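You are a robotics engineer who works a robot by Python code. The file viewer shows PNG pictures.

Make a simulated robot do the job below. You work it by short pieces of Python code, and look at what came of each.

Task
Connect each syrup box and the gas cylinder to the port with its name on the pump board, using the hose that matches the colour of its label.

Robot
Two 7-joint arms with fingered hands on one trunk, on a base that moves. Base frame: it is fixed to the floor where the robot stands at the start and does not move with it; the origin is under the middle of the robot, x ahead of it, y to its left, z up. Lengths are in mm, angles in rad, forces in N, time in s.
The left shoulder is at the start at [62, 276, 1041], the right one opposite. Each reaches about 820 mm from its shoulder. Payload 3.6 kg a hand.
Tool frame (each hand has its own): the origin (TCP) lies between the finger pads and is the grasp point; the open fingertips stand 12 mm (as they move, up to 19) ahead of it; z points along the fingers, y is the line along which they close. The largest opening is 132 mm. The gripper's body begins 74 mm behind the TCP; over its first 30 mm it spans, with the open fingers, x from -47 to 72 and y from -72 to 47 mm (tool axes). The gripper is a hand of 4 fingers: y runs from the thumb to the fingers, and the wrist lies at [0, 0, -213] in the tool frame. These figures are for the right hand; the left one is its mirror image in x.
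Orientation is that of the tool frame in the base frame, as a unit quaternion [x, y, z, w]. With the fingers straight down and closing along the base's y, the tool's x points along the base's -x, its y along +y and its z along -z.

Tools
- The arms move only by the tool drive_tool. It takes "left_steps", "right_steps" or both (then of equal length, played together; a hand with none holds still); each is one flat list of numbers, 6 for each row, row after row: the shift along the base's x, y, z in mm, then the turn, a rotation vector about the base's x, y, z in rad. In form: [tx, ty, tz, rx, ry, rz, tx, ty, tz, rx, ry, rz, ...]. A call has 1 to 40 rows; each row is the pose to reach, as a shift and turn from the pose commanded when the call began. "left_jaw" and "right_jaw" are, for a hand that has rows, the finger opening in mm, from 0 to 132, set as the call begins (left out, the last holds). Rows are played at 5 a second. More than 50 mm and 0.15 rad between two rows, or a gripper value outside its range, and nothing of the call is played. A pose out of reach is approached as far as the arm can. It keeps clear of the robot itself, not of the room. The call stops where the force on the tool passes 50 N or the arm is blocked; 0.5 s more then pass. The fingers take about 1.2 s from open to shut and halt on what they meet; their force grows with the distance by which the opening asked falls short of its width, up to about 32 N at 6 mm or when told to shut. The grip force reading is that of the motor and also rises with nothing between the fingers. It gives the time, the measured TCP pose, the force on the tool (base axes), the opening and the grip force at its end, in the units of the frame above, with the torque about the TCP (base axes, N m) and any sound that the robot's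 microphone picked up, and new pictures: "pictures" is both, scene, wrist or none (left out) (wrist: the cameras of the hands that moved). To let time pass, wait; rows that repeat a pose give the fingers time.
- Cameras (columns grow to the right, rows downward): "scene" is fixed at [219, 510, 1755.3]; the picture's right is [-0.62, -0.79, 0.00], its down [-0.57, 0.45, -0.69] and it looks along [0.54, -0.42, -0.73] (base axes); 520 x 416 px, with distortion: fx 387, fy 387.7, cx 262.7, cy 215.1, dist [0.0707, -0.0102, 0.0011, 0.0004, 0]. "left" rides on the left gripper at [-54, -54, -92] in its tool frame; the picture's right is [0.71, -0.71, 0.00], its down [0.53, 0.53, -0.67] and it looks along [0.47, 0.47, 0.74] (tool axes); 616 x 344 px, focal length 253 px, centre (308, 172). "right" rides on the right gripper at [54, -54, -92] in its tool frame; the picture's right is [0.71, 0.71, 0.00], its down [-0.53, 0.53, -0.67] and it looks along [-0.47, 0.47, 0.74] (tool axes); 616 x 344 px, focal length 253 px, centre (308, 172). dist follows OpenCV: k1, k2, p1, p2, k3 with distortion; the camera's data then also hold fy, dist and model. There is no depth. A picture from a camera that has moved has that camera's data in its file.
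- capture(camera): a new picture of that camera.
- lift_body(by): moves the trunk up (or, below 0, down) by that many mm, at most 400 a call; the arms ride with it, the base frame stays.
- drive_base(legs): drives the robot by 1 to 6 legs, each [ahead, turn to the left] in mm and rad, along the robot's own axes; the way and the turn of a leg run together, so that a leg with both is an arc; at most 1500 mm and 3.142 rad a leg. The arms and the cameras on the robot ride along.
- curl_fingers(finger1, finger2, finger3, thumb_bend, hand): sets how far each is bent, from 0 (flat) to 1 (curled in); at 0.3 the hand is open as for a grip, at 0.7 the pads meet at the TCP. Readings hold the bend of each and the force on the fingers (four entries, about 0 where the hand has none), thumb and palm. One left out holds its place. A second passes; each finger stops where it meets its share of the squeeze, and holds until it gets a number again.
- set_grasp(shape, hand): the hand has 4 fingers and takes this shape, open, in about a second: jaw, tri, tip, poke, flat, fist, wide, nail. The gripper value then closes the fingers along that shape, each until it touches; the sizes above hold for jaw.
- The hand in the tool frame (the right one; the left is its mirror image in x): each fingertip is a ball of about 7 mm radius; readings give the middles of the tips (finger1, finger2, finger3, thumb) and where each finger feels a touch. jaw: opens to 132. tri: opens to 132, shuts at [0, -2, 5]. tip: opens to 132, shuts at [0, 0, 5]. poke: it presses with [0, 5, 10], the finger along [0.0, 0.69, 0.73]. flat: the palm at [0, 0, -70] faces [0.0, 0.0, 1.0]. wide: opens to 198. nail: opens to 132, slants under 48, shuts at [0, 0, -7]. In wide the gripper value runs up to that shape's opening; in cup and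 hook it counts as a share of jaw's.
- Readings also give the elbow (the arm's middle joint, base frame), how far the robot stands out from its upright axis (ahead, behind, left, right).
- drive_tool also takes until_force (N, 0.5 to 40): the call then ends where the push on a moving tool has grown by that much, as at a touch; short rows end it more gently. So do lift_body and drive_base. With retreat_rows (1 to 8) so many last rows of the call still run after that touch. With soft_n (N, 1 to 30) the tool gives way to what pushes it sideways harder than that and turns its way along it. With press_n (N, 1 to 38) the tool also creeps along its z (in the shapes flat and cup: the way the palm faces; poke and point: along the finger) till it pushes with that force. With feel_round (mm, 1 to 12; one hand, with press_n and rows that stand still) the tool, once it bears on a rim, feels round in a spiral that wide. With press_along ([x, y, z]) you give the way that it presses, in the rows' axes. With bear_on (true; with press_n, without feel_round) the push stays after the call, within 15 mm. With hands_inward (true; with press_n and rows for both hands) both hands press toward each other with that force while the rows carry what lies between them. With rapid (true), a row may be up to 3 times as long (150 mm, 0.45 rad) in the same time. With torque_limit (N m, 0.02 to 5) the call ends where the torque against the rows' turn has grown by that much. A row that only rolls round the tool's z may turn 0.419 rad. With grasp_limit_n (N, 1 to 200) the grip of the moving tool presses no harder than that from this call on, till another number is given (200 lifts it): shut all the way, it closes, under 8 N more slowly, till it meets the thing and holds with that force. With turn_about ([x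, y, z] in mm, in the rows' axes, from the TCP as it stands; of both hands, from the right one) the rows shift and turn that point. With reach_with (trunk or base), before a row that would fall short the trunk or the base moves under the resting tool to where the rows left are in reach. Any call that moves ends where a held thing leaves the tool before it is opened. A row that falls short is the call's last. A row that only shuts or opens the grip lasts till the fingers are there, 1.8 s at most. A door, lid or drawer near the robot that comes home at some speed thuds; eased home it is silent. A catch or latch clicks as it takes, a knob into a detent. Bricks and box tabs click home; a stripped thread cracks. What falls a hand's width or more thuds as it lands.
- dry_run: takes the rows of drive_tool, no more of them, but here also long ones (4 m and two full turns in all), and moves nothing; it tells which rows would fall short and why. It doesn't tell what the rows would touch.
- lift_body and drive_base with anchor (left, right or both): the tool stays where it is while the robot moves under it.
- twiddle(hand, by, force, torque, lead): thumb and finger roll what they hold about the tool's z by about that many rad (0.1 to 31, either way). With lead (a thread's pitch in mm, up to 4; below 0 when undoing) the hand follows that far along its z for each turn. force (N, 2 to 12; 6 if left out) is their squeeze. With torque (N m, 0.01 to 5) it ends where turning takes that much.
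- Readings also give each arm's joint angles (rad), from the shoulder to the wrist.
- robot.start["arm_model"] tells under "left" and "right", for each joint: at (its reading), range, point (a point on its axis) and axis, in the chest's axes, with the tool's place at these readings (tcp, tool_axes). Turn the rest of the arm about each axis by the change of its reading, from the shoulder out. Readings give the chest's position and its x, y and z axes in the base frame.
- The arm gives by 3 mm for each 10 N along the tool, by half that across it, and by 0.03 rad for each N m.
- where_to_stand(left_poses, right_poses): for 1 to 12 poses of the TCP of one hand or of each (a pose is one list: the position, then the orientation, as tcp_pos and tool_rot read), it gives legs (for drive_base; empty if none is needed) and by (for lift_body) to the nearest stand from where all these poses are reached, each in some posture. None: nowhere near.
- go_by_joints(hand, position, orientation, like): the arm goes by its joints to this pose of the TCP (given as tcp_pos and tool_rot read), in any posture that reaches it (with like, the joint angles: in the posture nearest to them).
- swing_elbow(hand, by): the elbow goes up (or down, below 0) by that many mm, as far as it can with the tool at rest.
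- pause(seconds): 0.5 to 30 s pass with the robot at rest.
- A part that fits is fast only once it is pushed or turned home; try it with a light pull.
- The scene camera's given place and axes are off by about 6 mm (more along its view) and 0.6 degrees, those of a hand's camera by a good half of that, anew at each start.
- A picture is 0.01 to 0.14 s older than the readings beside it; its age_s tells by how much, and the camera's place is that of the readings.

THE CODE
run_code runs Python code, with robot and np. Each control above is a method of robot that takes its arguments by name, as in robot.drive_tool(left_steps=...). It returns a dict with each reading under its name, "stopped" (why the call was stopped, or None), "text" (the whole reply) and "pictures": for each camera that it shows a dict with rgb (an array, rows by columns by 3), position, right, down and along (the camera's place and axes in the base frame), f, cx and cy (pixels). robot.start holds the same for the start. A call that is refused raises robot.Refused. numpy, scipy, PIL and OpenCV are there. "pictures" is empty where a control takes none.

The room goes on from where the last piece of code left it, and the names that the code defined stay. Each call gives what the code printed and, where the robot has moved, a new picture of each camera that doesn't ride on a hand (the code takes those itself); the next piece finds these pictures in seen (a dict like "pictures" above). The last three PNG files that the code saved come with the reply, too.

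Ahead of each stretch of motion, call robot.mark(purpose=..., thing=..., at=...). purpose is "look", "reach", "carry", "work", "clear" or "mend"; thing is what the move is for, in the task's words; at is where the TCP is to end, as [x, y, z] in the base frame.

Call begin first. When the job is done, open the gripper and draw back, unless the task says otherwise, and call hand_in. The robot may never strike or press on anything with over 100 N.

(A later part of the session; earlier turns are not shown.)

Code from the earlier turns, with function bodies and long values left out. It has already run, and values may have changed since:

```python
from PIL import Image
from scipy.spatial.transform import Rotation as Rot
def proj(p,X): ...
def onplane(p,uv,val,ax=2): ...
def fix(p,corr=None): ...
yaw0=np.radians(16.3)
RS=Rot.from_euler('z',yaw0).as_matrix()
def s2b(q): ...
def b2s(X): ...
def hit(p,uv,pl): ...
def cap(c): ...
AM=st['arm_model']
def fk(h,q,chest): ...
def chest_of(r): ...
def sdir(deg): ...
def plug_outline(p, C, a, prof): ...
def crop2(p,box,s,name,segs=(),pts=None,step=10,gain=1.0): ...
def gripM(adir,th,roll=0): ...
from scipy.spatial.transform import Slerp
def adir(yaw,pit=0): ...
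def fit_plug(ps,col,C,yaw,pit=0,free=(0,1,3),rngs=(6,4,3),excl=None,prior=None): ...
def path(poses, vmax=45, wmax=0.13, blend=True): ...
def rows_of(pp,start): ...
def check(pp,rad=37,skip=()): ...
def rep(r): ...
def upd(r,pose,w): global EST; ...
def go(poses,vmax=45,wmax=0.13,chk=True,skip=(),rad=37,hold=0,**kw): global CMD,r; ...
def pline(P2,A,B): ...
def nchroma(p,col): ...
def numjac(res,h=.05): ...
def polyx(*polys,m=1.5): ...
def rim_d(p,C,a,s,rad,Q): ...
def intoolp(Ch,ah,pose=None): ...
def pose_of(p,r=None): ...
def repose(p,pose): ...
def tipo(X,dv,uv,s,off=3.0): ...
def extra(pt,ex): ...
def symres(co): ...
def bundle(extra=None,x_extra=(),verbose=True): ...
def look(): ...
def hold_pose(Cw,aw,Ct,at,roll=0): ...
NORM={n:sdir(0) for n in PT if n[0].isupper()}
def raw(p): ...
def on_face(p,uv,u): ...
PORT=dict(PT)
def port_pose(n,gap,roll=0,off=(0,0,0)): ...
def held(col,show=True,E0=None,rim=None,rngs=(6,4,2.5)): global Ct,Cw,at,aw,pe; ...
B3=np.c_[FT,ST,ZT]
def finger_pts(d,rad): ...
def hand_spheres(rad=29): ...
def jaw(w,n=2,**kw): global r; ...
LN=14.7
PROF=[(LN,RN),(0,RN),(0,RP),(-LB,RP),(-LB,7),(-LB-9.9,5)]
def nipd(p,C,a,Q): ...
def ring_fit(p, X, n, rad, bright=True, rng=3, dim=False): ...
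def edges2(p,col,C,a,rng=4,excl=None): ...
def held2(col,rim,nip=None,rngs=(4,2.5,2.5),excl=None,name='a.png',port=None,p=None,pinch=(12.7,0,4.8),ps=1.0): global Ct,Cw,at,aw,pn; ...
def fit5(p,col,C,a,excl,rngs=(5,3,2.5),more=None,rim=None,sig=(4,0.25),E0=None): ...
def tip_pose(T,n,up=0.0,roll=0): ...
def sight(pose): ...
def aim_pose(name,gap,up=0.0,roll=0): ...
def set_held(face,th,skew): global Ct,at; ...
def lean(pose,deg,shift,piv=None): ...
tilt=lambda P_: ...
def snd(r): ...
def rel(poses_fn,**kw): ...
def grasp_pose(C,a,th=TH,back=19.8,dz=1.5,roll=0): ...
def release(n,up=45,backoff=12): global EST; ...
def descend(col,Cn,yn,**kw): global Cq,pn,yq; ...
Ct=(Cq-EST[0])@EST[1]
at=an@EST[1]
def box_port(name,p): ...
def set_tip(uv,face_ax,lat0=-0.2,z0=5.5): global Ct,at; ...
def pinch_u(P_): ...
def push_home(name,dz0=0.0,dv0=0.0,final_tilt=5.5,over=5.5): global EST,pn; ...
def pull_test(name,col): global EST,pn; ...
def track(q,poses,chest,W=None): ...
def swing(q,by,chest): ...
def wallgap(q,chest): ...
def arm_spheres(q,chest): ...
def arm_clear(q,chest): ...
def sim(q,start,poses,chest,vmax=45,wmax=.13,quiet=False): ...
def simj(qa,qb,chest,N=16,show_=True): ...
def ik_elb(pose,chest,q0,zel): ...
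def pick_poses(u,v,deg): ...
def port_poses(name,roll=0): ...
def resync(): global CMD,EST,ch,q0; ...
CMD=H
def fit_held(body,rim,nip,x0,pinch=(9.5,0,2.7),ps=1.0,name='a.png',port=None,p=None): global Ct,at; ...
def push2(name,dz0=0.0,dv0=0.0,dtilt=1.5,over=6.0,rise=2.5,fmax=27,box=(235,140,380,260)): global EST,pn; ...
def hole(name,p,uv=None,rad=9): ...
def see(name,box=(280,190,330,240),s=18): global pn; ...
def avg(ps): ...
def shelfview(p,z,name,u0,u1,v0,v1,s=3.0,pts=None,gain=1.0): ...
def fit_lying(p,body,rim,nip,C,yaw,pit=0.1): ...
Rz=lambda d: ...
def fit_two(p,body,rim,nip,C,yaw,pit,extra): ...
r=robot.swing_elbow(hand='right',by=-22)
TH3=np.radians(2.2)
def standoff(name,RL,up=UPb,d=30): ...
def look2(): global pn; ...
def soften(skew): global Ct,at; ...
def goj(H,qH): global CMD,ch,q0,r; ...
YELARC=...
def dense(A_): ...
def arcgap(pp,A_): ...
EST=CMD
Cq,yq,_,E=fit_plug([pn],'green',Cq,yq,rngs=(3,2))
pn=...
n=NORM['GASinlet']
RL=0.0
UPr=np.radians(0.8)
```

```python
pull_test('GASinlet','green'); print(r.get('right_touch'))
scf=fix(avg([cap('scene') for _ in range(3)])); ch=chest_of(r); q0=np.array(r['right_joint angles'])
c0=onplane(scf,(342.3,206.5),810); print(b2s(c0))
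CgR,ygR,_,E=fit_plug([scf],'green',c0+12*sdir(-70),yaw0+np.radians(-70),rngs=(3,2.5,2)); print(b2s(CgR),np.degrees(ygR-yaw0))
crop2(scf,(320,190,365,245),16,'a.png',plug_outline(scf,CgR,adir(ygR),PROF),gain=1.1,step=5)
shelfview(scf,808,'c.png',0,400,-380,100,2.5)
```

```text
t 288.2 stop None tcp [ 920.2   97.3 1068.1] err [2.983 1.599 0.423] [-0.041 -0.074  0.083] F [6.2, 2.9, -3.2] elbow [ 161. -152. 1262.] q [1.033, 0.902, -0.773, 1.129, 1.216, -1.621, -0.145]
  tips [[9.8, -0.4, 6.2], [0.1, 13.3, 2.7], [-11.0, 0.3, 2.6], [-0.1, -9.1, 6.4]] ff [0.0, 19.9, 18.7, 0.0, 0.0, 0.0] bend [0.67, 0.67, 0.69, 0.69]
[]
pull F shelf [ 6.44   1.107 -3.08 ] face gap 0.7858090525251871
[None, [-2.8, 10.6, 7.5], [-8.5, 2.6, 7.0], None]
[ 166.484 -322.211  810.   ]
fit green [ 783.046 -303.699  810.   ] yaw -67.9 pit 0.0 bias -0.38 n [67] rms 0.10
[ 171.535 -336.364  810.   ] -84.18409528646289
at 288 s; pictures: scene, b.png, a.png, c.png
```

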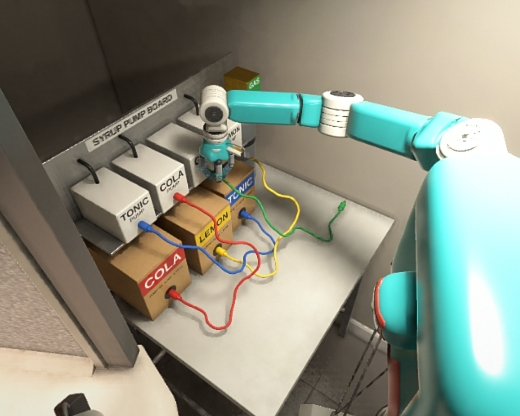

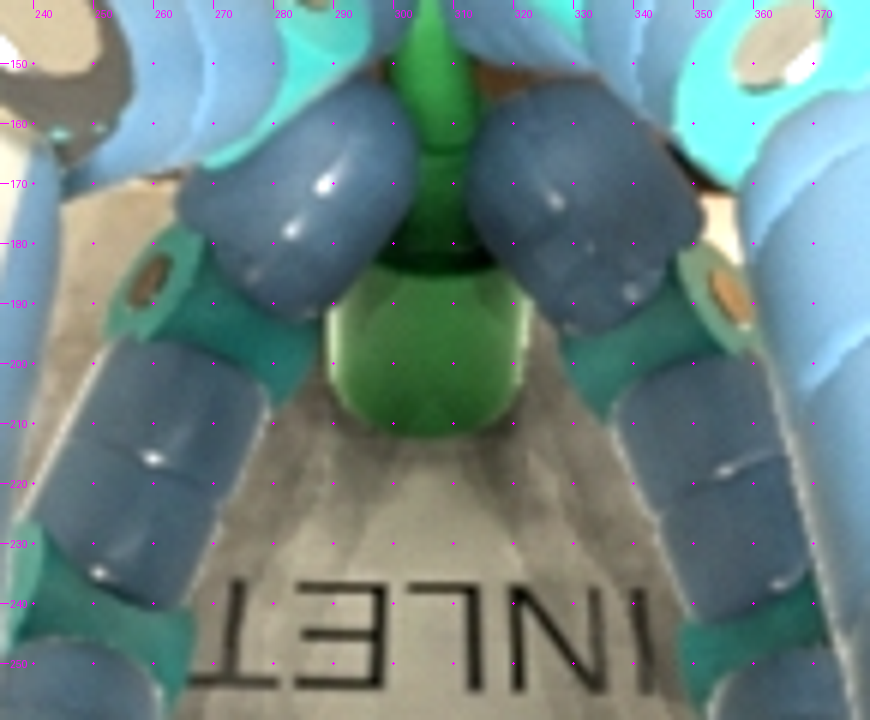

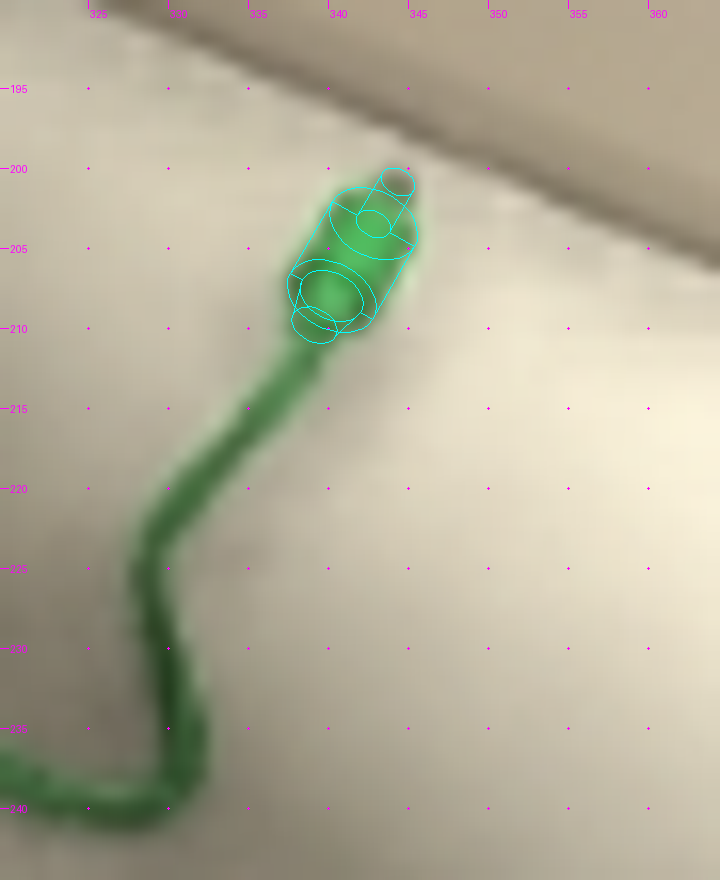

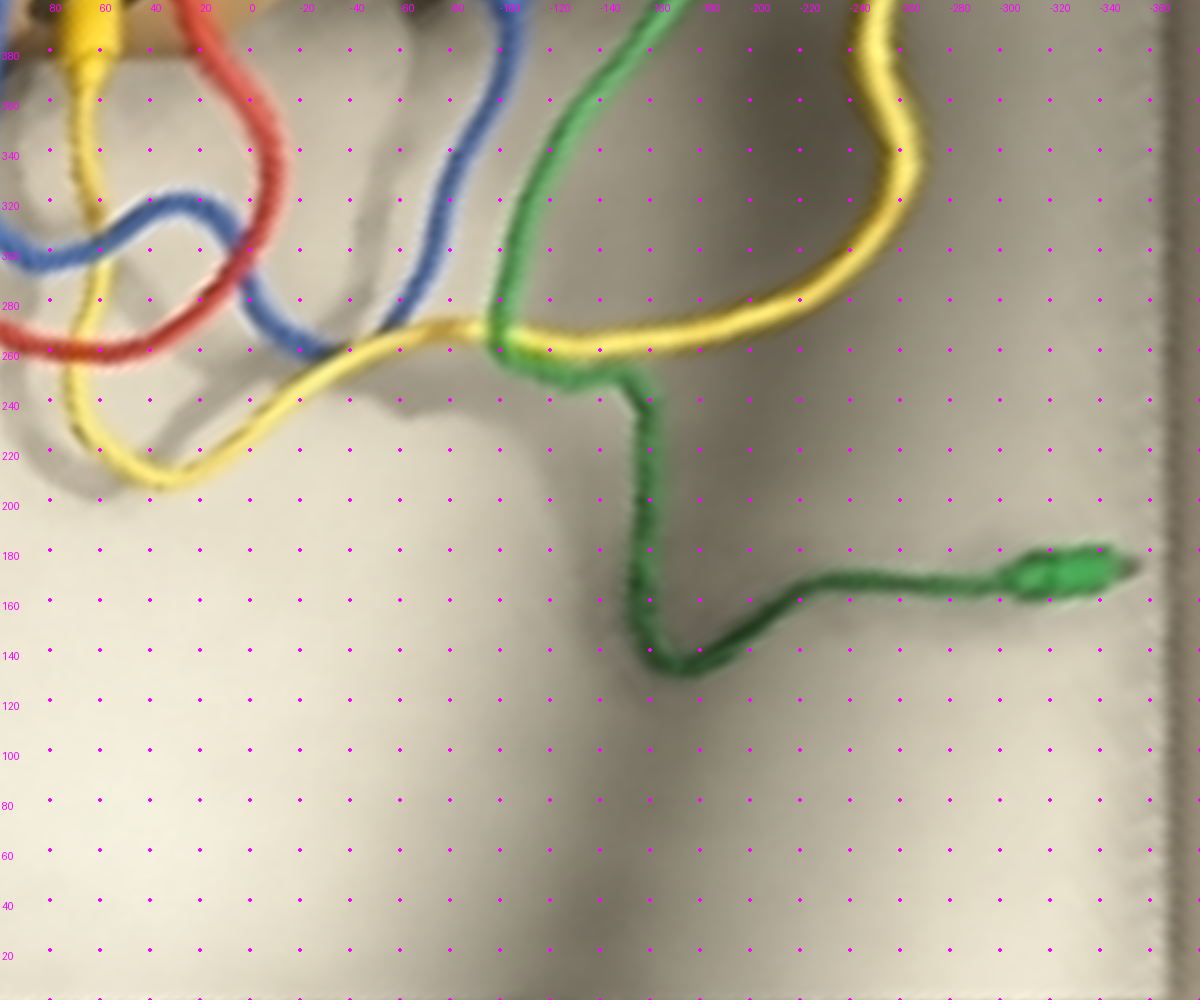

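```python
def track(q,poses,chest,W=None,lim=-1.8):
    q=np.array(q,float); out=[]; rg=np.array(AM['right']['range']).copy(); rg[5,0]=min(lim,q[5])
    for pos,M in poses:
        for it in range(6):
            a,B,pts=fk('right',q,chest); e=np.r_[pos-a,Rot.from_matrix(M@B.T).as_rotvec()*300]
            if it and np.linalg.norm(e)<0.05: break
            J=np.zeros((6,7))
            for i in range(7):
                d=q.copy();d[i]+=1e-4;a2,B2,_=fk('right',d,chest);J[:,i]=np.r_[a2-a,Rot.from_matrix(B2@B.T).as_rotvec()*300]/1e-4
            dq=J.T@np.linalg.solve(J@J.T+25*np.eye(6),e)
            if q[5]+dq[5]<rg[5,0]:
                d5=rg[5,0]-q[5]; J2=J.copy(); J2[:,5]=0; dq=J2.T@np.linalg.solve(J2@J2.T+25*np.eye(6),e-J[:,5]*d5); dq[5]=d5
            q=np.clip(q+dq,rg[:,0],rg[:,1])
        out.append((q.copy(),b2s(fk('right',q,chest)[2][3])))
    return out
GRNARC=np.array([(424,11,1062),(350,10,1050),(280,-10,1000),(215,0,940),(205,-75,890),(135,-150,825),(168,-225,808)])
Gg=grasp_pose(CgR,adir(ygR),th=TH3,dz=-0.1,back=19.8); H=(Gg[0]+[0,0,60],Gg[1])
qH=ik_elb(H,ch,np.array([-0.2,0.5,0.45,1.65,0.5,-1.7,0.7]),1065); print(qH.round(2),b2s(fk('right',qH,ch)[2][3]).round(),wallgap(qH,ch))
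upv=-CMD[1][:,2]; A1=(CMD[0]-7*n+3*upv,CMD[1]); A2=(CMD[0]-20*n+42*upv,CMD[1])
def jpath(qa,qb,N=25): return [fk('right',qa+(qb-qa)*s,ch)[:2] for s in np.linspace(0,1,N)]
for v3,rl in [(-150,0),(-190,0),(-200,-20),(-220,-25)]:
    M_=gripM(sdir(-10),np.radians(4),np.radians(rl)); A3=(s2b([395,v3,1110]),M_); print('--',v3,rl)
    W=[A1,A2,(s2b([398,-90,1118]),Slerp([0,1],Rot.from_matrix([A2[1],M_]))(0.5).as_matrix()),A3]
    qa=sim(q0,CMD,W,ch); check(path([A2]+W[2:],20),32); simj(qa,qH,ch,N=17,show_=False); jp=jpath(qa,qH); print('  arcs',arcgap(jp,YELARC),arcgap(jp,GRNARC),arcgap(path([A2]+W[2:],20),YELARC))
```

```text
[-0.19  0.56  0.53  1.63  0.54 -1.72  0.56] [-117. -242. 1065.] 26.33699742713867
-- -150 0
  rows 7 {} jmargin [1.95 1.32 1.81 1.2  1.51 0.3  2.85] err 0.0 q end [ 0.85  1.25 -0.63  1.26  1.35 -1.64 -0.15] elbow [ 112. -251. 1292.]
rows 11 {'pumps': (17.2, 'sph', 13, 'row', 10)}
  joint path {'wall': (26.0, 6, 16), 'h_tonic': (20.2, 15, 7), 'h_pumps': (15.9, 13, 0), 'h_wall': (26.4, 5, 16)}
  arcs (-6, 'row', 13, 'sph', 7) (71, 'row', 23, 'sph', 25) (40, 'row', 8, 'sph', 15)
-- -190 0
  rows 8 {'wall': (45, 2, 7)} jmargin [1.95 1.27 1.81 1.16 1.49 0.3  2.75] err 0.0 q end [ 0.81  1.3  -0.61  1.2   1.37 -1.62 -0.25] elbow [ 102. -263. 1297.]
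rows 13 {'pumps': (17.2, 'sph', 13, 'row', 12)}
  joint path {'wall': (26.0, 6, 16), 'h_tonic': (20.3, 15, 7), 'h_pumps': (15.9, 13, 0), 'h_wall': (26.4, 5, 16)}
  arcs (-4, 'row', 9, 'sph', 8) (72, 'row', 23, 'sph', 25) (42, 'row', 8, 'sph', 15)
-- -200 -20
  rows 8 {} jmargin [1.94 1.34 1.74 1.16 1.6  0.23 2.83] err 0.0 q end [ 0.96  1.23 -0.82  1.2   1.13 -1.76 -0.17] elbow [ 125. -235. 1302.]
rows 13 {'pumps': (13.2, 'sph', 13, 'row', 11)}
  joint path {'wall': (26.0, 6, 16), 'h_tonic': (14.2, 15, 6), 'h_pumps': (11.7, 13, 0), 'h_wall': (26.4, 5, 16)}
  arcs (-4, 'row', 13, 'sph', 6) (69, 'row', 22, 'sph', 25) (38, 'row', 7, 'sph', 15)
-- -220 -25
  rows 9 {} jmargin [1.93 1.34 1.68 1.14 1.6  0.21 2.81] err 0.0 q end [ 0.98  1.23 -0.88  1.17  1.08 -1.77 -0.2 ] elbow [ 126. -234. 1305.]
rows 14 {'pumps': (12.9, 'sph', 13, 'row', 13)}
  joint path {'wall': (26.0, 6, 16), 'h_tonic': (11.8, 15, 6), 'h_pumps': (11.5, 13, 0), 'h_cyl': (59.3, 13, 0), 'h_wall': (26.4, 5, 16)}
  arcs (-8, 'row', 12, 'sph', 6) (68, 'row', 22, 'sph', 25) (38, 'row', 7, 'sph', 15)
at 288 s; pictures: none, as the robot has not moved
```

```python
for p3,p4,yw,rl in [((395,-200,1110),(365,-255,1020),-25,-20),((395,-200,1110),(360,-265,990),-30,-15),((395,-200,1110),(370,-260,1040),-20,-25)]:
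    M_=gripM(sdir(-10),np.radians(4),np.radians(rl*0.7)); A3=(s2b(p3),M_); A4=(s2b(p4),gripM(sdir(yw),np.radians(4),np.radians(rl))); print('--',p4,yw,rl)
    W=[A1,A2,(s2b([396,-90,1118]),Slerp([0,1],Rot.from_matrix([A2[1],M_]))(0.5).as_matrix()),A3,A4]
    qa=sim(q0,CMD,W,ch); check(path([A2]+W[2:],20),32); simj(qa,qH,ch,N=17,show_=False); jp=jpath(qa,qH); print('  arcs',arcgap(jp,YELARC),arcgap(jp,GRNARC),arcgap(path([A2]+W[2:],20),YELARC))
    print(np.array([b2s(p_[0]) for p_ in jp[::4]]).round().tolist())
```

```text
-- (365, -255, 1020) -25 -20
  rows 11 {} jmargin [1.91 1.31 1.76 1.08 1.6  0.26 2.83] err 0.0 q end [ 0.76  1.22 -0.81  1.11  1.14 -1.62 -0.  ] elbow [ 105. -252. 1266.]
rows 18 {'pumps': (14.4, 'sph', 13, 'row', 10)}
  joint path {'pumps': (44.0, 6, 2), 'wall': (26.0, 6, 16), 'h_tonic': (20.8, 13, 5), 'h_pumps': (37.7, 13, 1), 'h_wall': (26.4, 5, 16)}
  arcs (17, 'row', 9, 'sph', 3) (65, 'row', 22, 'sph', 25) (39, 'row', 7, 'sph', 15)
[[365.0, -255.0, 1020.0], [351.0, -212.0, 979.0], [330.0, -186.0, 946.0], [305.0, -181.0, 921.0], [274.0, -199.0, 901.0], [230.0, -240.0, 885.0], [168.0, -300.0, 875.0]]
-- (360, -265, 990) -30 -15
  rows 11 {'pumps': (43, 6, 10), 'wall': (48, 2, 8)} jmargin [1.83 1.3  1.81 1.03 1.59 0.27 2.81] err 0.0 q end [ 0.68  1.21 -0.76  1.07  1.19 -1.52  0.03] elbow [  95. -259. 1254.]
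rows 20 {'pumps': (14.8, 'sph', 13, 'row', 10)}
  joint path {'pumps': (40.0, 6, 1), 'wall': (26.0, 6, 16), 'h_tonic': (36.2, 13, 5), 'h_pumps': (39.8, 5, 1), 'h_wall': (26.4, 5, 16)}
  arcs (19, 'row', 12, 'sph', 0) (64, 'row', 22, 'sph', 25) (40, 'row', 7, 'sph', 15)
[[360.0, -265.0, 990.0], [344.0, -222.0, 954.0], [324.0, -196.0, 927.0], [299.0, -190.0, 907.0], [269.0, -206.0, 892.0], [227.0, -244.0, 881.0], [168.0, -300.0, 875.0]]
-- (370, -260, 1040) -20 -25
  rows 10 {} jmargin [1.95 1.33 1.71 1.09 1.6  0.24 2.84] err 0.0 q end [ 0.82  1.22 -0.86  1.12  1.08 -1.67 -0.07] elbow [ 111. -248. 1275.]
rows 18 {'pumps': (14.0, 'sph', 13, 'row', 10)}
  joint path {'pumps': (46.0, 6, 3), 'wall': (26.0, 6, 16), 'h_tonic': (15.4, 13, 5), 'h_pumps': (33.9, 13, 1), 'h_wall': (26.4, 5, 16)}
  arcs (12, 'row', 9, 'sph', 2) (65, 'row', 22, 'sph', 25) (39, 'row', 7, 'sph', 15)
[[370.0, -260.0, 1040.0], [357.0, -215.0, 994.0], [336.0, -186.0, 957.0], [310.0, -179.0, 928.0], [277.0, -197.0, 905.0], [232.0, -238.0, 887.0], [168.0, -300.0, 875.0]]
at 288 s; pictures: none, as the robot has not moved
```

```python
M_=gripM(sdir(-10),np.radians(4),np.radians(-12)); A3=(s2b([392,-200,1110]),M_); A4=(s2b([335,-270,965]),gripM(sdir(-38),np.radians(4),np.radians(-10)))
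WA=[A1,A2,(s2b([396,-90,1118]),Slerp([0,1],Rot.from_matrix([A2[1],M_]))(0.5).as_matrix()),A3,A4]
qa=sim(q0,CMD,WA,ch); pp=path([A2]+WA[2:],20); check(pp,32); print(arcgap(pp,YELARC))
pre=(Gg[0]+[0,0,48],Gg[1])
for by in (-90,-120,-140):
    qs=swing(qa,by,ch); print(by,qs.round(2),b2s(fk('right',qs,ch)[2][3]).round())
    qg=sim(qs,A4,[pre,Gg],ch)
pp=path([A4,pre],20); print(arcgap(pp,YELARC),arcgap(pp,GRNARC))
set_held([39,0,4.5],0,0); n_save=n; n=NORM['GASreg']; print(n@RS)
for rl in (-15,-25,-35):
    TPg,TEg=standoff('GASreg',np.radians(rl),up=np.radians(2)); sl=Slerp([0,1],Rot.from_matrix([Gg[1],TPg[1]]))
    Wg=[(Gg[0]+[0,0,45]+10*RS[:,1],Gg[1]),(s2b([260,-265,940]),sl(0.4).as_matrix()),(s2b([350,-270,1090]),sl(0.85).as_matrix()),TPg]
    print(rl,b2s(TPg[0]).round()); sim(qg,Gg,Wg+[TEg],ch); pp=path([Gg]+Wg+[TEg],20); check(pp,25); print(arcgap(pp,YELARC))
n=n_save
```

```text
rows 12 {'wall': (25, 2, 11)} jmargin [1.69 1.27 1.81 1.13 1.6  0.27 2.81] err 0.0 q end [ 0.54  1.26 -0.7   1.17  1.27 -1.43  0.19] elbow [  71. -283. 1249.]
rows 22 {'pumps': (17.1, 'sph', 13, 'row', 10), 'wall': (55.5, 'sph', 18, 'row', 21)}
(40, 'row', 7, 'sph', 15)
-90 [ 0.38  0.91  0.04  1.16  0.66 -1.76 -0.04] [  57. -243. 1159.]
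  rows 10 {'wall': (26, 6, 9)} jmargin [0.95 0.99 2.15 0.95 2.19 0.24 2.39] err 0.0 q end [-0.19  0.59  0.39  1.45  0.58 -1.5   0.59] elbow [-116. -247. 1068.]
-120 [ 0.41  0.73  0.32  1.16  0.33 -1.86 -0.22] [  61. -205. 1129.]
  rows 10 {'wall': (26, 6, 9)} jmargin [1.05 0.8  1.93 0.94 2.45 0.15 2.6 ] err 0.0 q end [-0.1   0.4   0.62  1.46  0.35 -1.61  0.39] elbow [-106. -197. 1040.]
-140 [ 0.55  0.49  0.73  1.17 -0.2  -1.88 -0.53] [  80. -137. 1110.]
  rows 10 {'wall': (26, 6, 9)} jmargin [1.44 0.5  1.3  0.92 2.53 0.13 2.44] err 0.0 q end [ 0.29  0.1   1.27  1.47 -0.25 -1.63 -0.17] elbow [ -30.  -79. 1029.]
(84, 'row', 7, 'sph', 0) (67, 'row', 11, 'sph', 10)
[1. 0. 0.]
-15 [ 411. -270. 1160.]
  rows 16 {'wall': (32, 6, 0)} jmargin [1.46 0.48 1.25 0.01 1.8  0.21 1.5 ] err 11.2 q end [ 1.39  0.88  1.18  0.05 -1.07 -1.51 -1.07] elbow [ 168. -153. 1362.]
rows 27 {'shelf': (13.2, 'sph', 10, 'row', 0), 'pumps': (42.9, 'sph', 14, 'row', 26), 'reg': (-8.0, 'sph', 18, 'row', 26), 'cyl': (19.3, 'sph', 15, 'row', 26), 'wall': (29.0, 'sph', 5, 'row', 0)}
(79, 'row', 5, 'sph', 0)
-25 [ 411. -268. 1160.]
  rows 17 {'wall': (31, 6, 0)} jmargin [1.46 0.49 1.3  0.32 1.83 0.21 1.57] err 0.0 q end [ 1.3   0.7   1.01  0.35 -1.03 -1.56 -1.13] elbow [ 180. -107. 1321.]
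rows 27 {'shelf': (13.2, 'sph', 10, 'row', 0), 'pumps': (34.6, 'sph', 13, 'row', 26), 'reg': (-8.0, 'sph', 18, 'row', 26), 'cyl': (16.7, 'sph', 15, 'row', 26), 'wall': (28.9, 'sph', 5, 'row', 0)}
(74, 'row', 6, 'sph', 0)
-35 [ 411. -266. 1159.]
  rows 17 {'wall': (31, 6, 0)} jmargin [1.46 0.49 1.31 0.47 1.84 0.21 1.64] err 0.0 q end [ 1.22  0.61  0.85  0.5  -1.02 -1.58 -1.11] elbow [ 180.  -84. 1288.]
rows 27 {'shelf': (13.1, 'sph', 10, 'row', 0), 'pumps': (26.4, 'sph', 13, 'row', 26), 'reg': (-8.0, 'sph', 18, 'row', 26), 'cyl': (14.4, 'sph', 15, 'row', 26), 'wall': (28.9, 'sph', 5, 'row', 0)}
(69, 'row', 6, 'sph', 0)
at 288 s; pictures: none, as the robot has not moved
```

```python
A4=(s2b([345,-262,978]),gripM(sdir(-35),np.radians(4),np.radians(-12))); WA[-1]=A4
sim(q0,CMD,WA,ch)
EST=CMD
robot.mark(purpose="clear",thing="the seated green plug",at=[float(v) for v in A2[0]])
jaw(32,2)
robot.mark(purpose="reach",thing="free end of the green hose",at=[float(v) for v in Gg[0]])
go(WA,vmax=36,wmax=0.12,right_jaw=43,rad=30)
ch=chest_of(r); q0=np.array(r['right_joint angles']); print('wall gap',wallgap(q0,ch))
for by in (-80,-100,-120):
    qs=swing(q0,by,ch); print(by,qs.round(2),b2s(fk('right',qs,ch)[2][3]).round()); sim(qs,EST,[pre,Gg],ch)
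```

```text
rows 12 {'wall': (35, 2, 11)} jmargin [1.75 1.29 1.81 1.11 1.6  0.27 2.83] err 0.0 q end [ 0.6   1.24 -0.72  1.14  1.23 -1.48  0.15] elbow [  82. -273. 1251.]
t 290.3 stop None tcp [ 920.    97.3 1068.1] err [2.783 1.599 0.423] [-0.041 -0.074  0.083] F [-0.1, -0.2, 0.6] elbow [ 161. -148. 1263.] q [1.037, 0.897, -0.775, 1.117, 1.215, -1.621, -0.152]
  tips [[23.2, 0.3, 4.9], [0.4, 24.7, 6.3], [-24.3, 0.1, 4.8], [0.7, -23.1, 5.8]] ff [0.1, 0.1, 0.0, 0.0, 0.0, 0.0] bend [0.6, 0.59, 0.59, 0.6]
  width 33.3 grasp 0.1 touch None
rows 14 {'pumps': (13.3, 'sph', 18, 'row', 0)}
t 293.6 stop None tcp [ 928.4 -182.5  978.8] err [-0.268  1.139  0.8  ] [-0.159  0.441 -0.022] F [-0.7, -1.2, -0.2] elbow [  84. -272. 1251.] q [0.604, 1.234, -0.709, 1.136, 1.223, -1.497, 0.141]
  tips [[27.9, -1.0, 5.3], [0.1, 27.8, 4.3], [-28.5, -0.1, 5.1], [0.0, -28.4, 4.9]] ff [0.2, 0.0, 0.1, 0.0, 0.0, 0.1] bend [0.57, 0.57, 0.57, 0.57]
wall gap 36.70135382583601
-80 [ 0.45  0.92 -0.03  1.13  0.66 -1.79 -0.07] [  70. -236. 1171.]
  rows 10 {'wall': (26, 6, 9)} jmargin [0.95 1.   2.17 0.96 2.19 0.22 2.38] err 0.0 q end [-0.19  0.6   0.37  1.44  0.6  -1.49  0.6 ] elbow [-116. -250. 1073.]
-100 [ 0.46  0.81  0.15  1.13  0.45 -1.85 -0.18] [  71. -215. 1151.]
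  rows 10 {'wall': (26, 6, 9)} jmargin [1.02 0.86 2.01 0.95 2.38 0.16 2.53] err 0.0 q end [-0.13  0.46  0.55  1.44  0.42 -1.57  0.45] elbow [-111. -213. 1050.]
-120 [ 0.5   0.66  0.4   1.13  0.14 -1.9  -0.35] [  77. -179. 1131.]
  rows 10 {'wall': (26, 6, 9)} jmargin [1.11 0.74 1.83 0.95 2.58 0.11 2.7 ] err 0.0 q end [-0.04  0.34  0.72  1.45  0.24 -1.63  0.29] elbow [ -98. -175. 1034.]
at 294 s; pictures: scene
```

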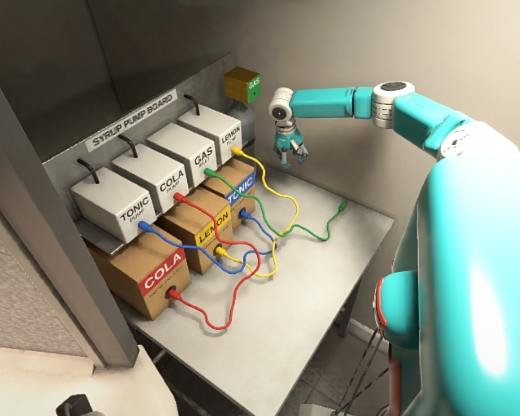

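```python
scf=fix(avg([cap('scene') for _ in range(3)])); SC2=scf
CgR,ygR,_,E=fit_plug([scf],'green',CgR,ygR,rngs=(3,2.5,2)); print(b2s(CgR),np.degrees(ygR-yaw0))
Gg=grasp_pose(CgR,adir(ygR),th=TH3,dz=-0.1,back=19.8); pre=(Gg[0]+[0,0,48],Gg[1])
r=robot.swing_elbow(hand='right',by=-95); rep(r); upd(r,EST,0.3); ch=chest_of(r); q0=np.array(r['right_joint angles'])
qq=sim(q0,EST,[pre,Gg],ch)
if b2s(r['right_elbow'])[1]>-240:
    go([pre],vmax=32,wmax=0.12,rad=30)
    pn=avg([look() for _ in range(2)]); Cn,yn,_,E=fit_plug([pn],'green',CgR,ygR,rngs=(7,4,3,2)); print(b2s(Cn),np.degrees(yn-yaw0))
    crop2(pn,(200,50,420,230),5,'b.png',plug_outline(pn,Cn,adir(yn),PROF),gain=1.4)
```

```text
fit green [ 779.876 -303.709  810.   ] yaw -72.7 pit 0.0 bias -0.35 n [67] rms 0.12
[ 168.49  -335.483  810.   ] -88.95057508459763
t 295.2 stop None tcp [ 927.9 -182.3  978.9] err [-0.768  1.339  0.9  ] [-0.062  0.381 -0.016] F [0.6, 1.6, 0.4] elbow [  72. -230. 1162.] q [0.449, 0.892, 0.028, 1.136, 0.602, -1.822, -0.099]
  tips [[27.9, -1.0, 5.3], [0.1, 27.8, 4.3], [-28.5, -0.1, 5.1], [0.0, -28.4, 4.9]] ff [0.0, 0.0, 0.0, 0.1, 0.0, 0.1] bend [0.57, 0.57, 0.57, 0.57]
  rows 11 {'wall': (27, 6, 10)} jmargin [0.98 0.94 2.1  0.95 2.25 0.19 2.36] err 0.0 q end [-0.17  0.54  0.45  1.45  0.52 -1.54  0.62] elbow [-115. -234. 1059.]
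rows 11 {'shelf': (49.4, 'sph', 10, 'row', 10), 'pumps': (58.1, 'sph', 5, 'row', 0), 'wall': (27.5, 'sph', 5, 'row', 10)}
t 298.4 stop None tcp [ 769.4 -268.6  863. ] err [ 0.496 -0.012  0.349] [ 0.002 -0.085 -0.342] F [1.2, 0.5, 0.7] elbow [-119. -245. 1065.] q [-0.19, 0.567, 0.497, 1.609, 0.557, -1.689, 0.667]
  tips [[27.9, -1.0, 5.3], [0.1, 27.8, 4.3], [-28.5, -0.1, 5.1], [0.0, -28.4, 4.9]] ff [0.0, 0.1, 0.0, 0.0, 0.0, 0.0] bend [0.57, 0.57, 0.57, 0.57]
fit green [ 782.262 -304.787  810.   ] yaw -72.5 pit 0.0 bias -0.42 n [66] rms 0.17
[ 170.477 -337.187  810.   ] -88.77372340160477
at 298 s; pictures: scene, b.png
```

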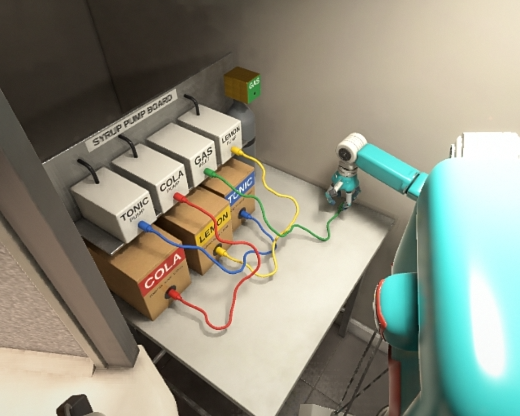

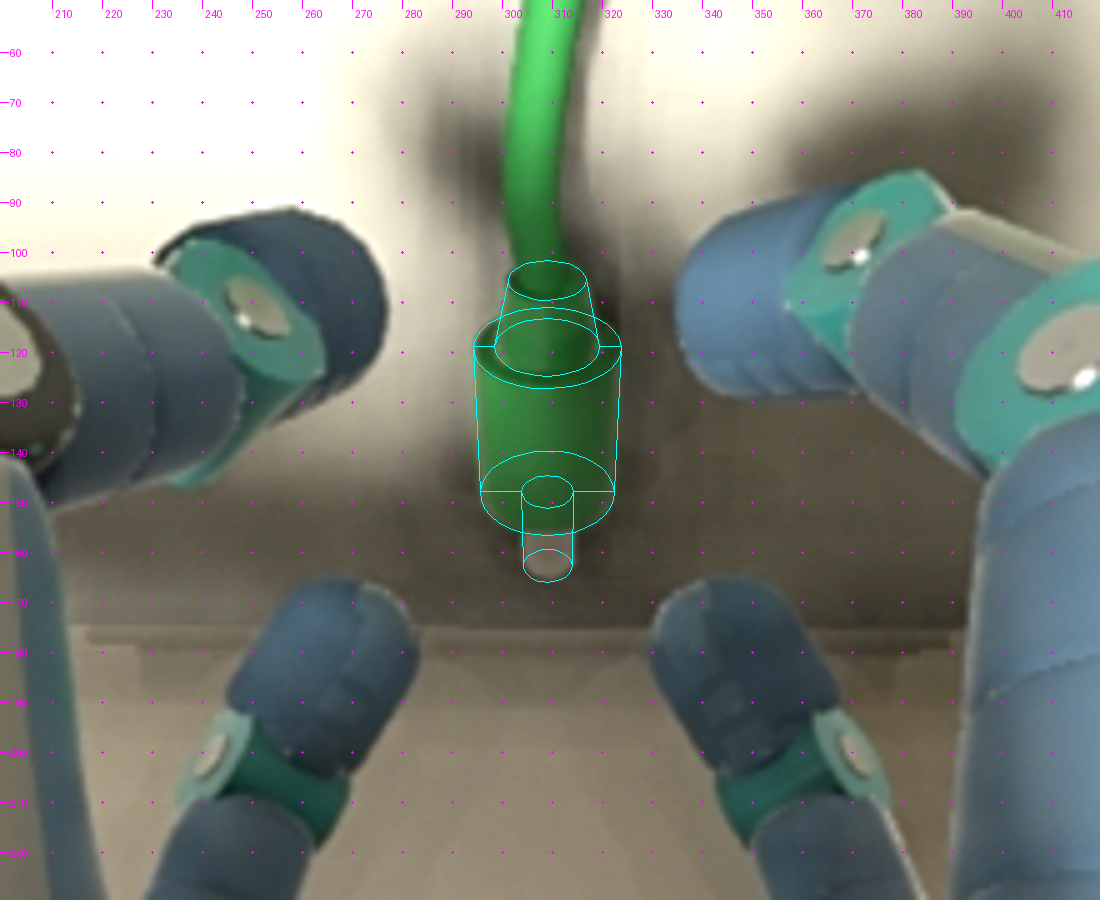

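```python
descend('green',Cn,yn,th=TH3,dz=0.0,back=19.3); print(r.get('right_touch'))
ft=(Cq-EST[0])@EST[1]@B3
if not r['stopped'] and abs(ft[1])<1.8 and 35.8<ft[0]<37.9:
    jaw(0,3,grasp_limit_n=24); pn=look(); set_held([37,-0.5,4.0],-1,0); Cw,aw=EST[0]+EST[1]@Ct,EST[1]@at
    crop2(pn,(275,150,340,230),10,'b.png',plug_outline(pn,Cw,aw,PROF),gain=2.4,step=5)
```

```text
t 300.8 stop None tcp [ 770.2 -269.8  815.2] err [-1.132  0.376  0.449] [-0.003 -0.075  0.052] F [0.4, -0.4, -0.8] elbow [-113. -234. 1059.] q [-0.164, 0.539, 0.456, 1.452, 0.518, -1.546, 0.613]
  tips [[27.9, -1.0, 5.3], [0.1, 27.8, 4.3], [-28.5, -0.1, 5.1], [0.0, -28.4, 4.9]] ff [0.1, 0.0, 0.1, 0.0, 0.1, 0.0] bend [0.57, 0.57, 0.57, 0.57]
fit green [ 781.907 -304.358  810.   ] yaw -72.2 pit 0.0 bias -0.45 n [60] rms 0.24
face in tool [35.673  0.07   6.195] yaw err 0.3 meas-EST [-0.971 -0.566  0.497]
None
at 301 s; pictures: scene, a.png
```

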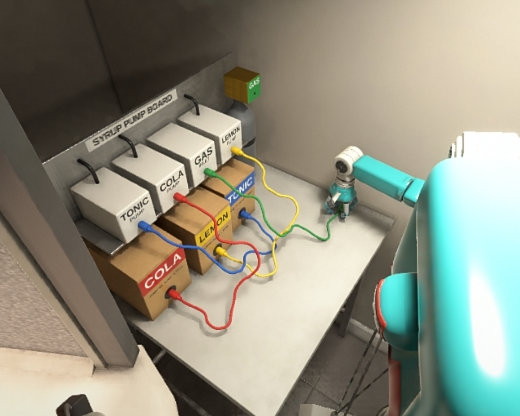

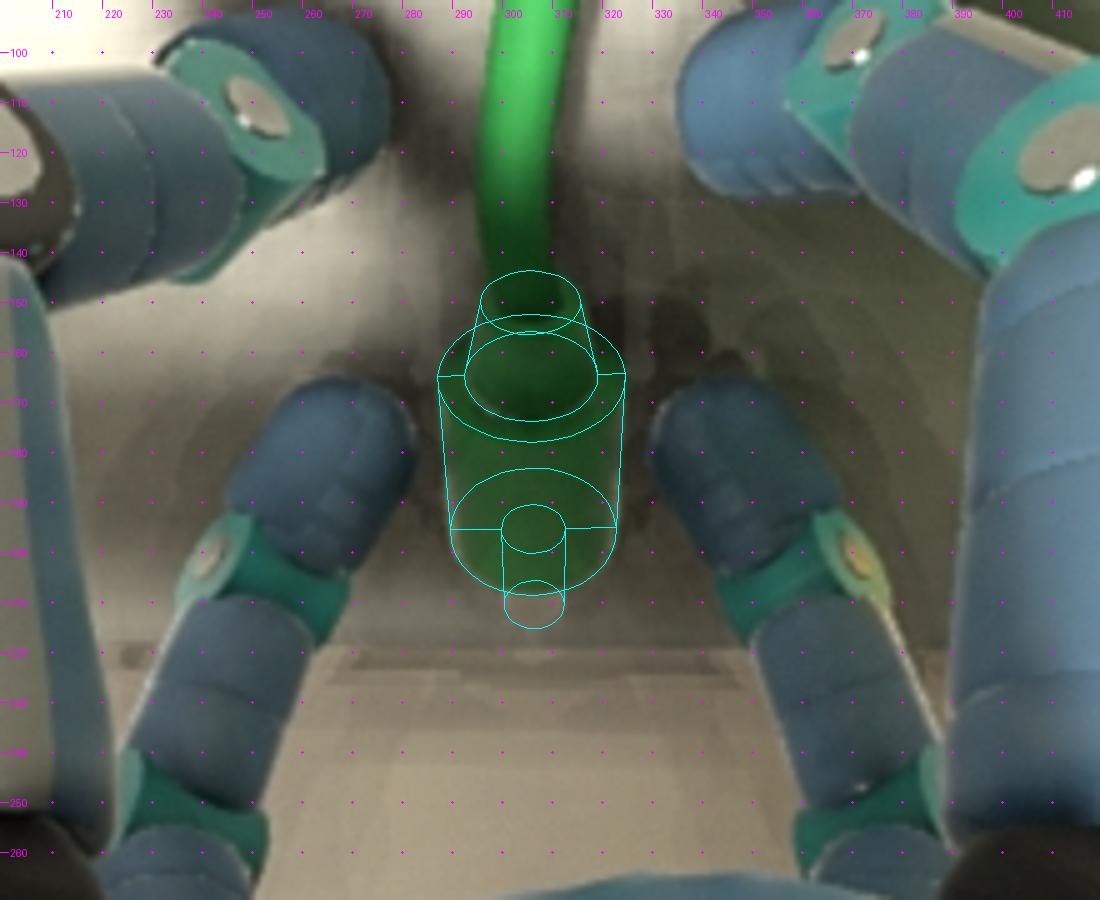

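```python
go([(EST[0]-[0,0,0.7]-0.6*adir(yq),EST[1])],vmax=2,chk=False,hold=2,right_jaw=0,grasp_limit_n=24); print(r['right_grasp_force'],r['right_grip_width'],r.get('right_touch'))
pn=look(); set_held([37,-0.5,4.0],-1,0); Cw,aw=EST[0]+EST[1]@Ct,EST[1]@at
crop2(pn,(275,150,340,230),10,'b.png',plug_outline(pn,Cw,aw,PROF),gain=2.4,step=5)
```

```text
t 303.2 stop None tcp [ 770.5 -269.7  816.1] err [-0.479 -0.151  1.982] [-0.002 -0.064  0.044] F [-0.1, 1.0, 0.0] elbow [-113. -232. 1062.] q [-0.162, 0.538, 0.456, 1.452, 0.518, -1.545, 0.614]
  tips [[10.9, -0.2, 6.0], [0.4, 19.9, 5.2], [-18.4, 0.1, 3.6], [0.3, -9.6, 5.9]] ff [0.3, 14.5, 13.9, 0.0, 0.0, 0.0] bend [0.67, 0.62, 0.63, 0.7]
16.6 10.7 [None, [-2.4, 16.4, 5.3], [-15.6, 2.5, 4.0], None]
at 303 s; pictures: scene, b.png
```

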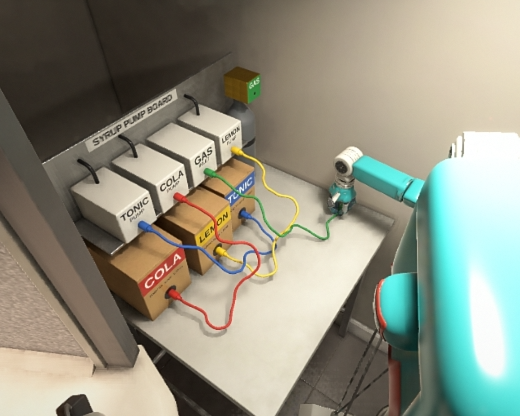

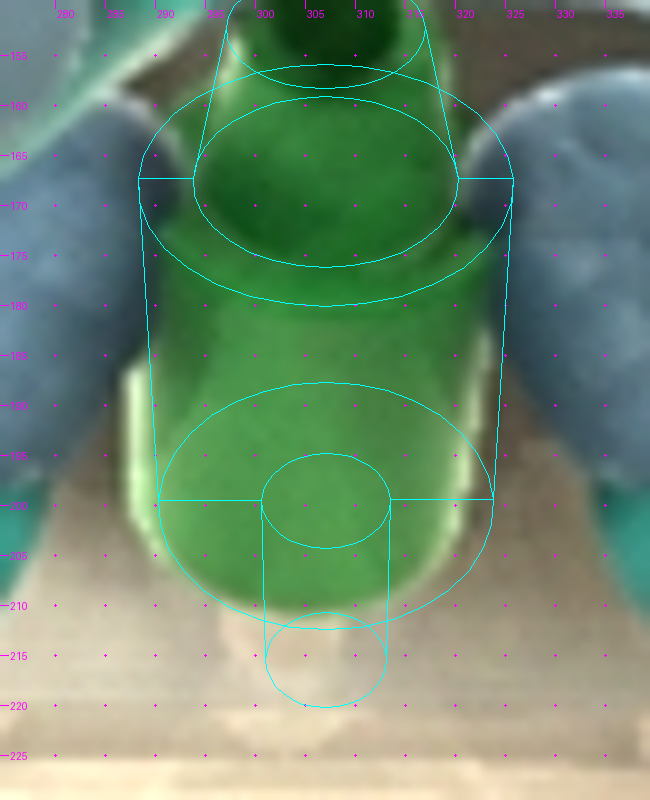

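```python
set_held([38.3,1.6,6.0],2,3); soften(2.0)
n=NORM['GASreg']; ch=chest_of(r); q0=np.array(r['right_joint angles']); RL=np.radians(-30); UPr=np.radians(1.5)
TP,TE=standoff('GASreg',RL,up=UPr,d=32); sl=Slerp([0,1],Rot.from_matrix([EST[1],TP[1]]))
for m1,m2 in [((240,-255,960),(320,-262,1110)),((225,-245,985),(300,-255,1125))]:
    W=[(EST[0]+[0,0,42]+14*RS[:,1],EST[1]),(s2b(m1),sl(0.42).as_matrix()),(s2b(m2),sl(0.87).as_matrix()),TP]
    sim(q0,EST,W+[TE],ch); pp=path([EST]+W,20); check(pp,25); print(arcgap(pp,YELARC))
print(robot.dry_run(right_steps=rows_of(path([EST]+W+[TE],45,.14),EST))['text'][:200])
crop2(SC2,(215,58,270,125),16,'a.png',gain=1.2,step=5,pts=[proj(SC2,PORT['GASreg'])])
```

```text
rows 18 {'wall': (-3, 2, 8)} jmargin [0.98 0.94 1.64 0.49 1.76 0.21 2.23] err 0.1 q end [ 1.23  1.02 -0.92  0.52  0.85 -1.61 -0.77] elbow [ 164. -159. 1325.]
rows 25 {'shelf': (12.4, 'sph', 25, 'row', 0), 'pumps': (36.9, 'sph', 13, 'row', 24), 'reg': (44.7, 'sph', 18, 'row', 24), 'wall': (29.7, 'sph', 5, 'row', 0)}
(72, 'row', 5, 'sph', 0)
  rows 18 {'wall': (-16, 2, 8)} jmargin [0.98 0.94 1.6  0.49 1.68 0.21 2.24] err 0.0 q end [ 1.24  1.02 -0.97  0.52  0.88 -1.6  -0.76] elbow [ 164. -159. 1327.]
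rows 26 {'shelf': (12.4, 'sph', 25, 'row', 0), 'pumps': (36.9, 'sph', 13, 'row', 25), 'reg': (44.7, 'sph', 18, 'row', 25), 'wall': (29.7, 'sph', 5, 'row', 0)}
(73, 'row', 9, 'sph', 8)
every row is in reach
right fingertips at the last pose, as now bent (base frame): [[1039.0, -157.0, 1143.0], [1058.0, -144.0, 1142.0], [1064.0, -166.0, 1156.0], [1044.0, -168.0, 1150.0]]
at 303 s; pictures: scene, a.png
```

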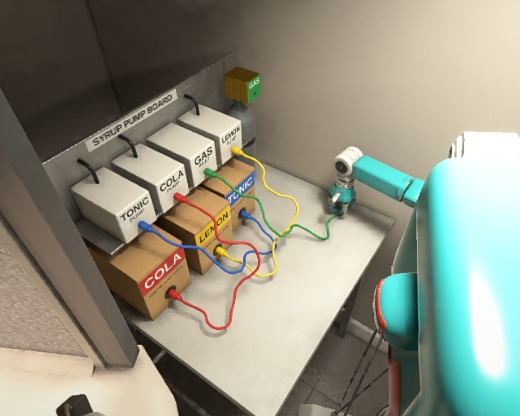

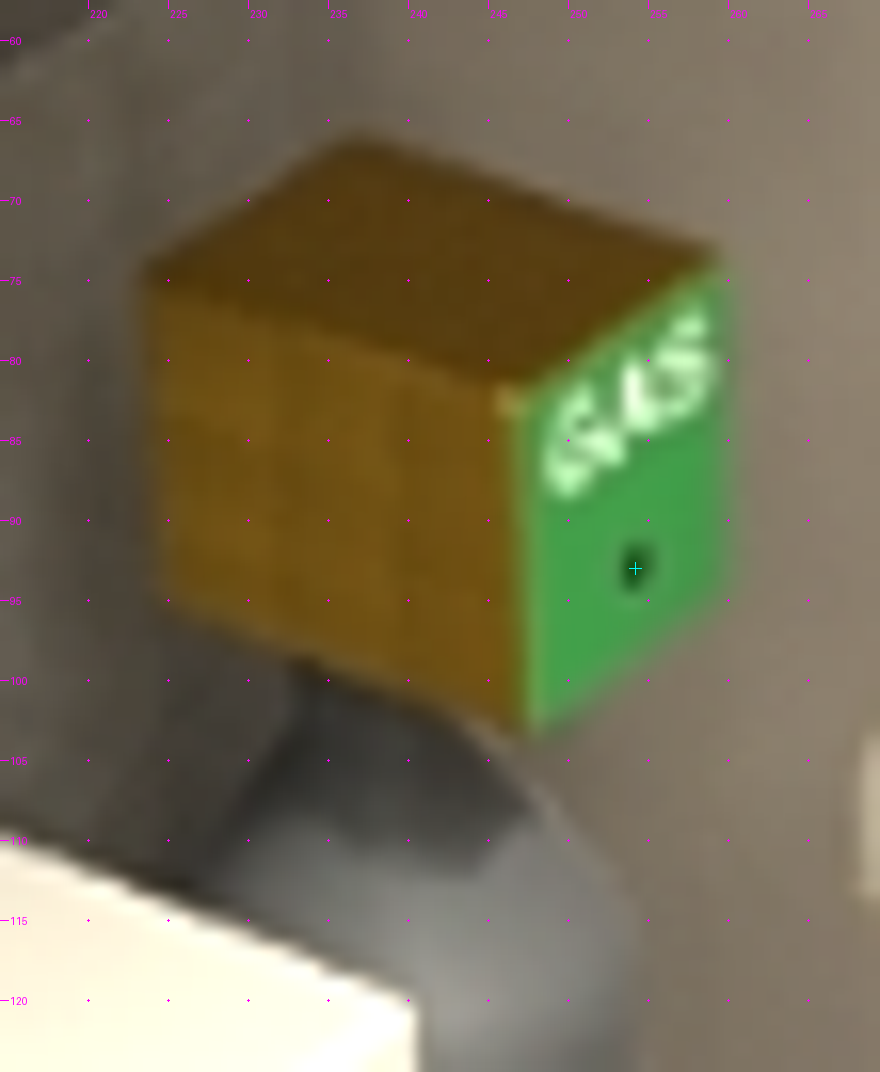

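```python
Xfl=on_face(SC2,(246.8,82),495.1); zt=Xfl[2]; print('front-left top',b2s(Xfl))
cs=[b2s(onplane(SC2,uv,zt)) for uv in [(246.8,82),(223.2,74.6),(237,65.6),(260,73)]]; print(np.round(cs,1))
print('yaw',[round(float(np.degrees(np.arctan2(*(b-a)[[1,0]]))),1) for a,b in [(cs[0],cs[1]),(cs[3],cs[2]),(cs[3],cs[0])]])
def Mh(yw,th,rl): return gripM(adir(yaw0+np.radians(yw),np.radians(th)),0.0,np.radians(rl))
import functools
tr0=track
for m1,m2 in [(((300,-262,900),(-45,6,-8)),((375,-266,1040),(-10,10,-22))),(((290,-255,900),(-45,12,-10)),((370,-262,1040),(-10,18,-24))),(((310,-250,890),(-40,8,-12)),((385,-262,1050),(-6,14,-28)))]:
    W=[(EST[0]+[0,0,40]+14*RS[:,1]+10*RS[:,0],EST[1]),(s2b(m1[0]),Mh(*m1[1])),(s2b(m2[0]),Mh(*m2[1])),TP]
    print(m1,m2)
    for lim in (-1.72,-1.85):
        track=functools.partial(tr0,lim=lim); sim(q0,EST,W+[TE],ch)
    track=tr0; pp=path([EST]+W,20); check(pp,25); print(arcgap(pp,YELARC))
```

```text
front-left top [ 495.1   -237.702 1200.788]
[[ 495.1 -237.7 1200.8]
 [ 578.1 -232.9 1200.8]
 [ 578.8 -301.3 1200.8]
 [ 494.5 -303.3 1200.8]]
yaw [3.3, 1.4, 89.5]
((300, -262, 900), (-45, 6, -8)) ((375, -266, 1040), (-10, 10, -22))
  rows 18 {'wall': (33, 6, 0)} jmargin [1.   0.95 1.57 0.49 1.84 0.29 2.25] err 0.1 q end [ 1.25  1.03 -1.    0.52  0.91 -1.59 -0.76] elbow [ 164. -160. 1328.]
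  rows 18 {'wall': (33, 6, 0)} jmargin [1.   0.95 1.91 0.49 2.13 0.16 2.19] err 0.0 q end [ 1.18  0.98 -0.66  0.52  0.61 -1.65 -0.82] elbow [ 165. -155. 1314.]
rows 25 {'shelf': (12.3, 'sph', 25, 'row', 0), 'pumps': (25.5, 'sph', 13, 'row', 22), 'reg': (44.7, 'sph', 18, 'row', 24), 'cyl': (56.5, 'sph', 13, 'row', 21), 'wall': (29.8, 'sph', 5, 'row', 0)}
(57, 'row', 7, 'sph', 0)
((290, -255, 900), (-45, 12, -10)) ((370, -262, 1040), (-10, 18, -24))
  rows 18 {'wall': (33, 6, 0)} jmargin [1.   0.95 1.57 0.49 1.85 0.29 2.25] err 0.0 q end [ 1.25  1.03 -0.99  0.52  0.91 -1.59 -0.76] elbow [ 164. -160. 1328.]
  rows 18 {'wall': (33, 6, 0)} jmargin [1.   0.95 1.91 0.49 2.12 0.17 2.19] err 0.0 q end [ 1.18  0.98 -0.66  0.52  0.62 -1.65 -0.82] elbow [ 165. -155. 1314.]
rows 25 {'shelf': (12.2, 'sph', 25, 'row', 0), 'pumps': (26.3, 'sph', 13, 'row', 22), 'reg': (44.7, 'sph', 18, 'row', 24), 'cyl': (59.0, 'sph', 13, 'row', 22), 'wall': (29.8, 'sph', 5, 'row', 0)}
(43, 'row', 7, 'sph', 0)
((310, -250, 890), (-40, 8, -12)) ((385, -262, 1050), (-6, 14, -28))
  rows 19 {'wall': (33, 6, 0)} jmargin [1.   0.95 1.57 0.49 1.85 0.29 2.25] err 0.0 q end [ 1.25  1.03 -0.99  0.52  0.91 -1.59 -0.76] elbow [ 164. -160. 1328.]
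  rows 19 {'wall': (33, 6, 0)} jmargin [1.   0.95 1.91 0.49 2.13 0.16 2.18] err 0.0 q end [ 1.18  0.97 -0.65  0.52  0.61 -1.65 -0.82] elbow [ 165. -155. 1313.]
rows 26 {'shelf': (12.2, 'sph', 25, 'row', 0), 'pumps': (23.5, 'sph', 13, 'row', 23), 'reg': (44.7, 'sph', 18, 'row', 25), 'cyl': (54.6, 'sph', 13, 'row', 22), 'wall': (29.8, 'sph', 5, 'row', 0)}
(41, 'row', 10, 'sph', 5)
at 303 s; pictures: none, as the robot has not moved
```

```python
m1,m2=((300,-262,900),(-45,6,-8)),((372,-266,1045),(-10,10,-22))
W=[(EST[0]+[0,0,40]+14*RS[:,1]+10*RS[:,0],EST[1]),(s2b(m1[0]),Mh(*m1[1])),(s2b(m2[0]),Mh(*m2[1])),(TP[0]-18*n-[0,0,15],TP[1]),TP]
robot.mark(purpose="carry",thing="green hose plug to the gas cylinder's regulator",at=[float(v) for v in TP[0]])
go(W,vmax=30,wmax=0.10,rad=25); print(r['right_grasp_force'],r.get('right_touch'))
q=look2(); crop2(q,(280,155,335,245),12,'a.png',step=5); Image.fromarray(pn['rgb']).resize((1232,688),Image.BICUBIC).save('b.png')
scf=fix(avg([cap('scene') for _ in range(2)])); Image.fromarray(scf['rgb']).crop((130,30,420,320)).resize((1160,1160),Image.BICUBIC).save('c.png')
```

```text
rows 22 {'shelf': (17.4, 'sph', 25, 'row', 0), 'pumps': (33.6, 'sph', 13, 'row', 20), 'reg': (44.7, 'sph', 18, 'row', 21), 'wall': (31.6, 'sph', 5, 'row', 0)}
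t 308.5 stop None tcp [ 992.2 -168.6 1159.6] err [0.037 1.152 0.102] [0.048 0.088 0.087] F [0.1, 0.6, -1.0] elbow [ 126. -222. 1260.] q [0.838, 1.079, -0.291, 1.115, 0.529, -1.962, -0.71]
  tips [[10.1, 0.1, 5.3], [0.3, 19.0, 3.9], [-17.9, 0.2, 3.6], [0.3, -9.6, 5.9]] ff [0.1, 21.1, 21.3, 0.1, 0.0, 0.0] bend [0.68, 0.63, 0.64, 0.69]
23.6 [None, [-2.1, 17.0, 3.7], [-16.3, 2.8, 3.8], None]
at 308 s; pictures: scene, a.png, b.png, c.png
```

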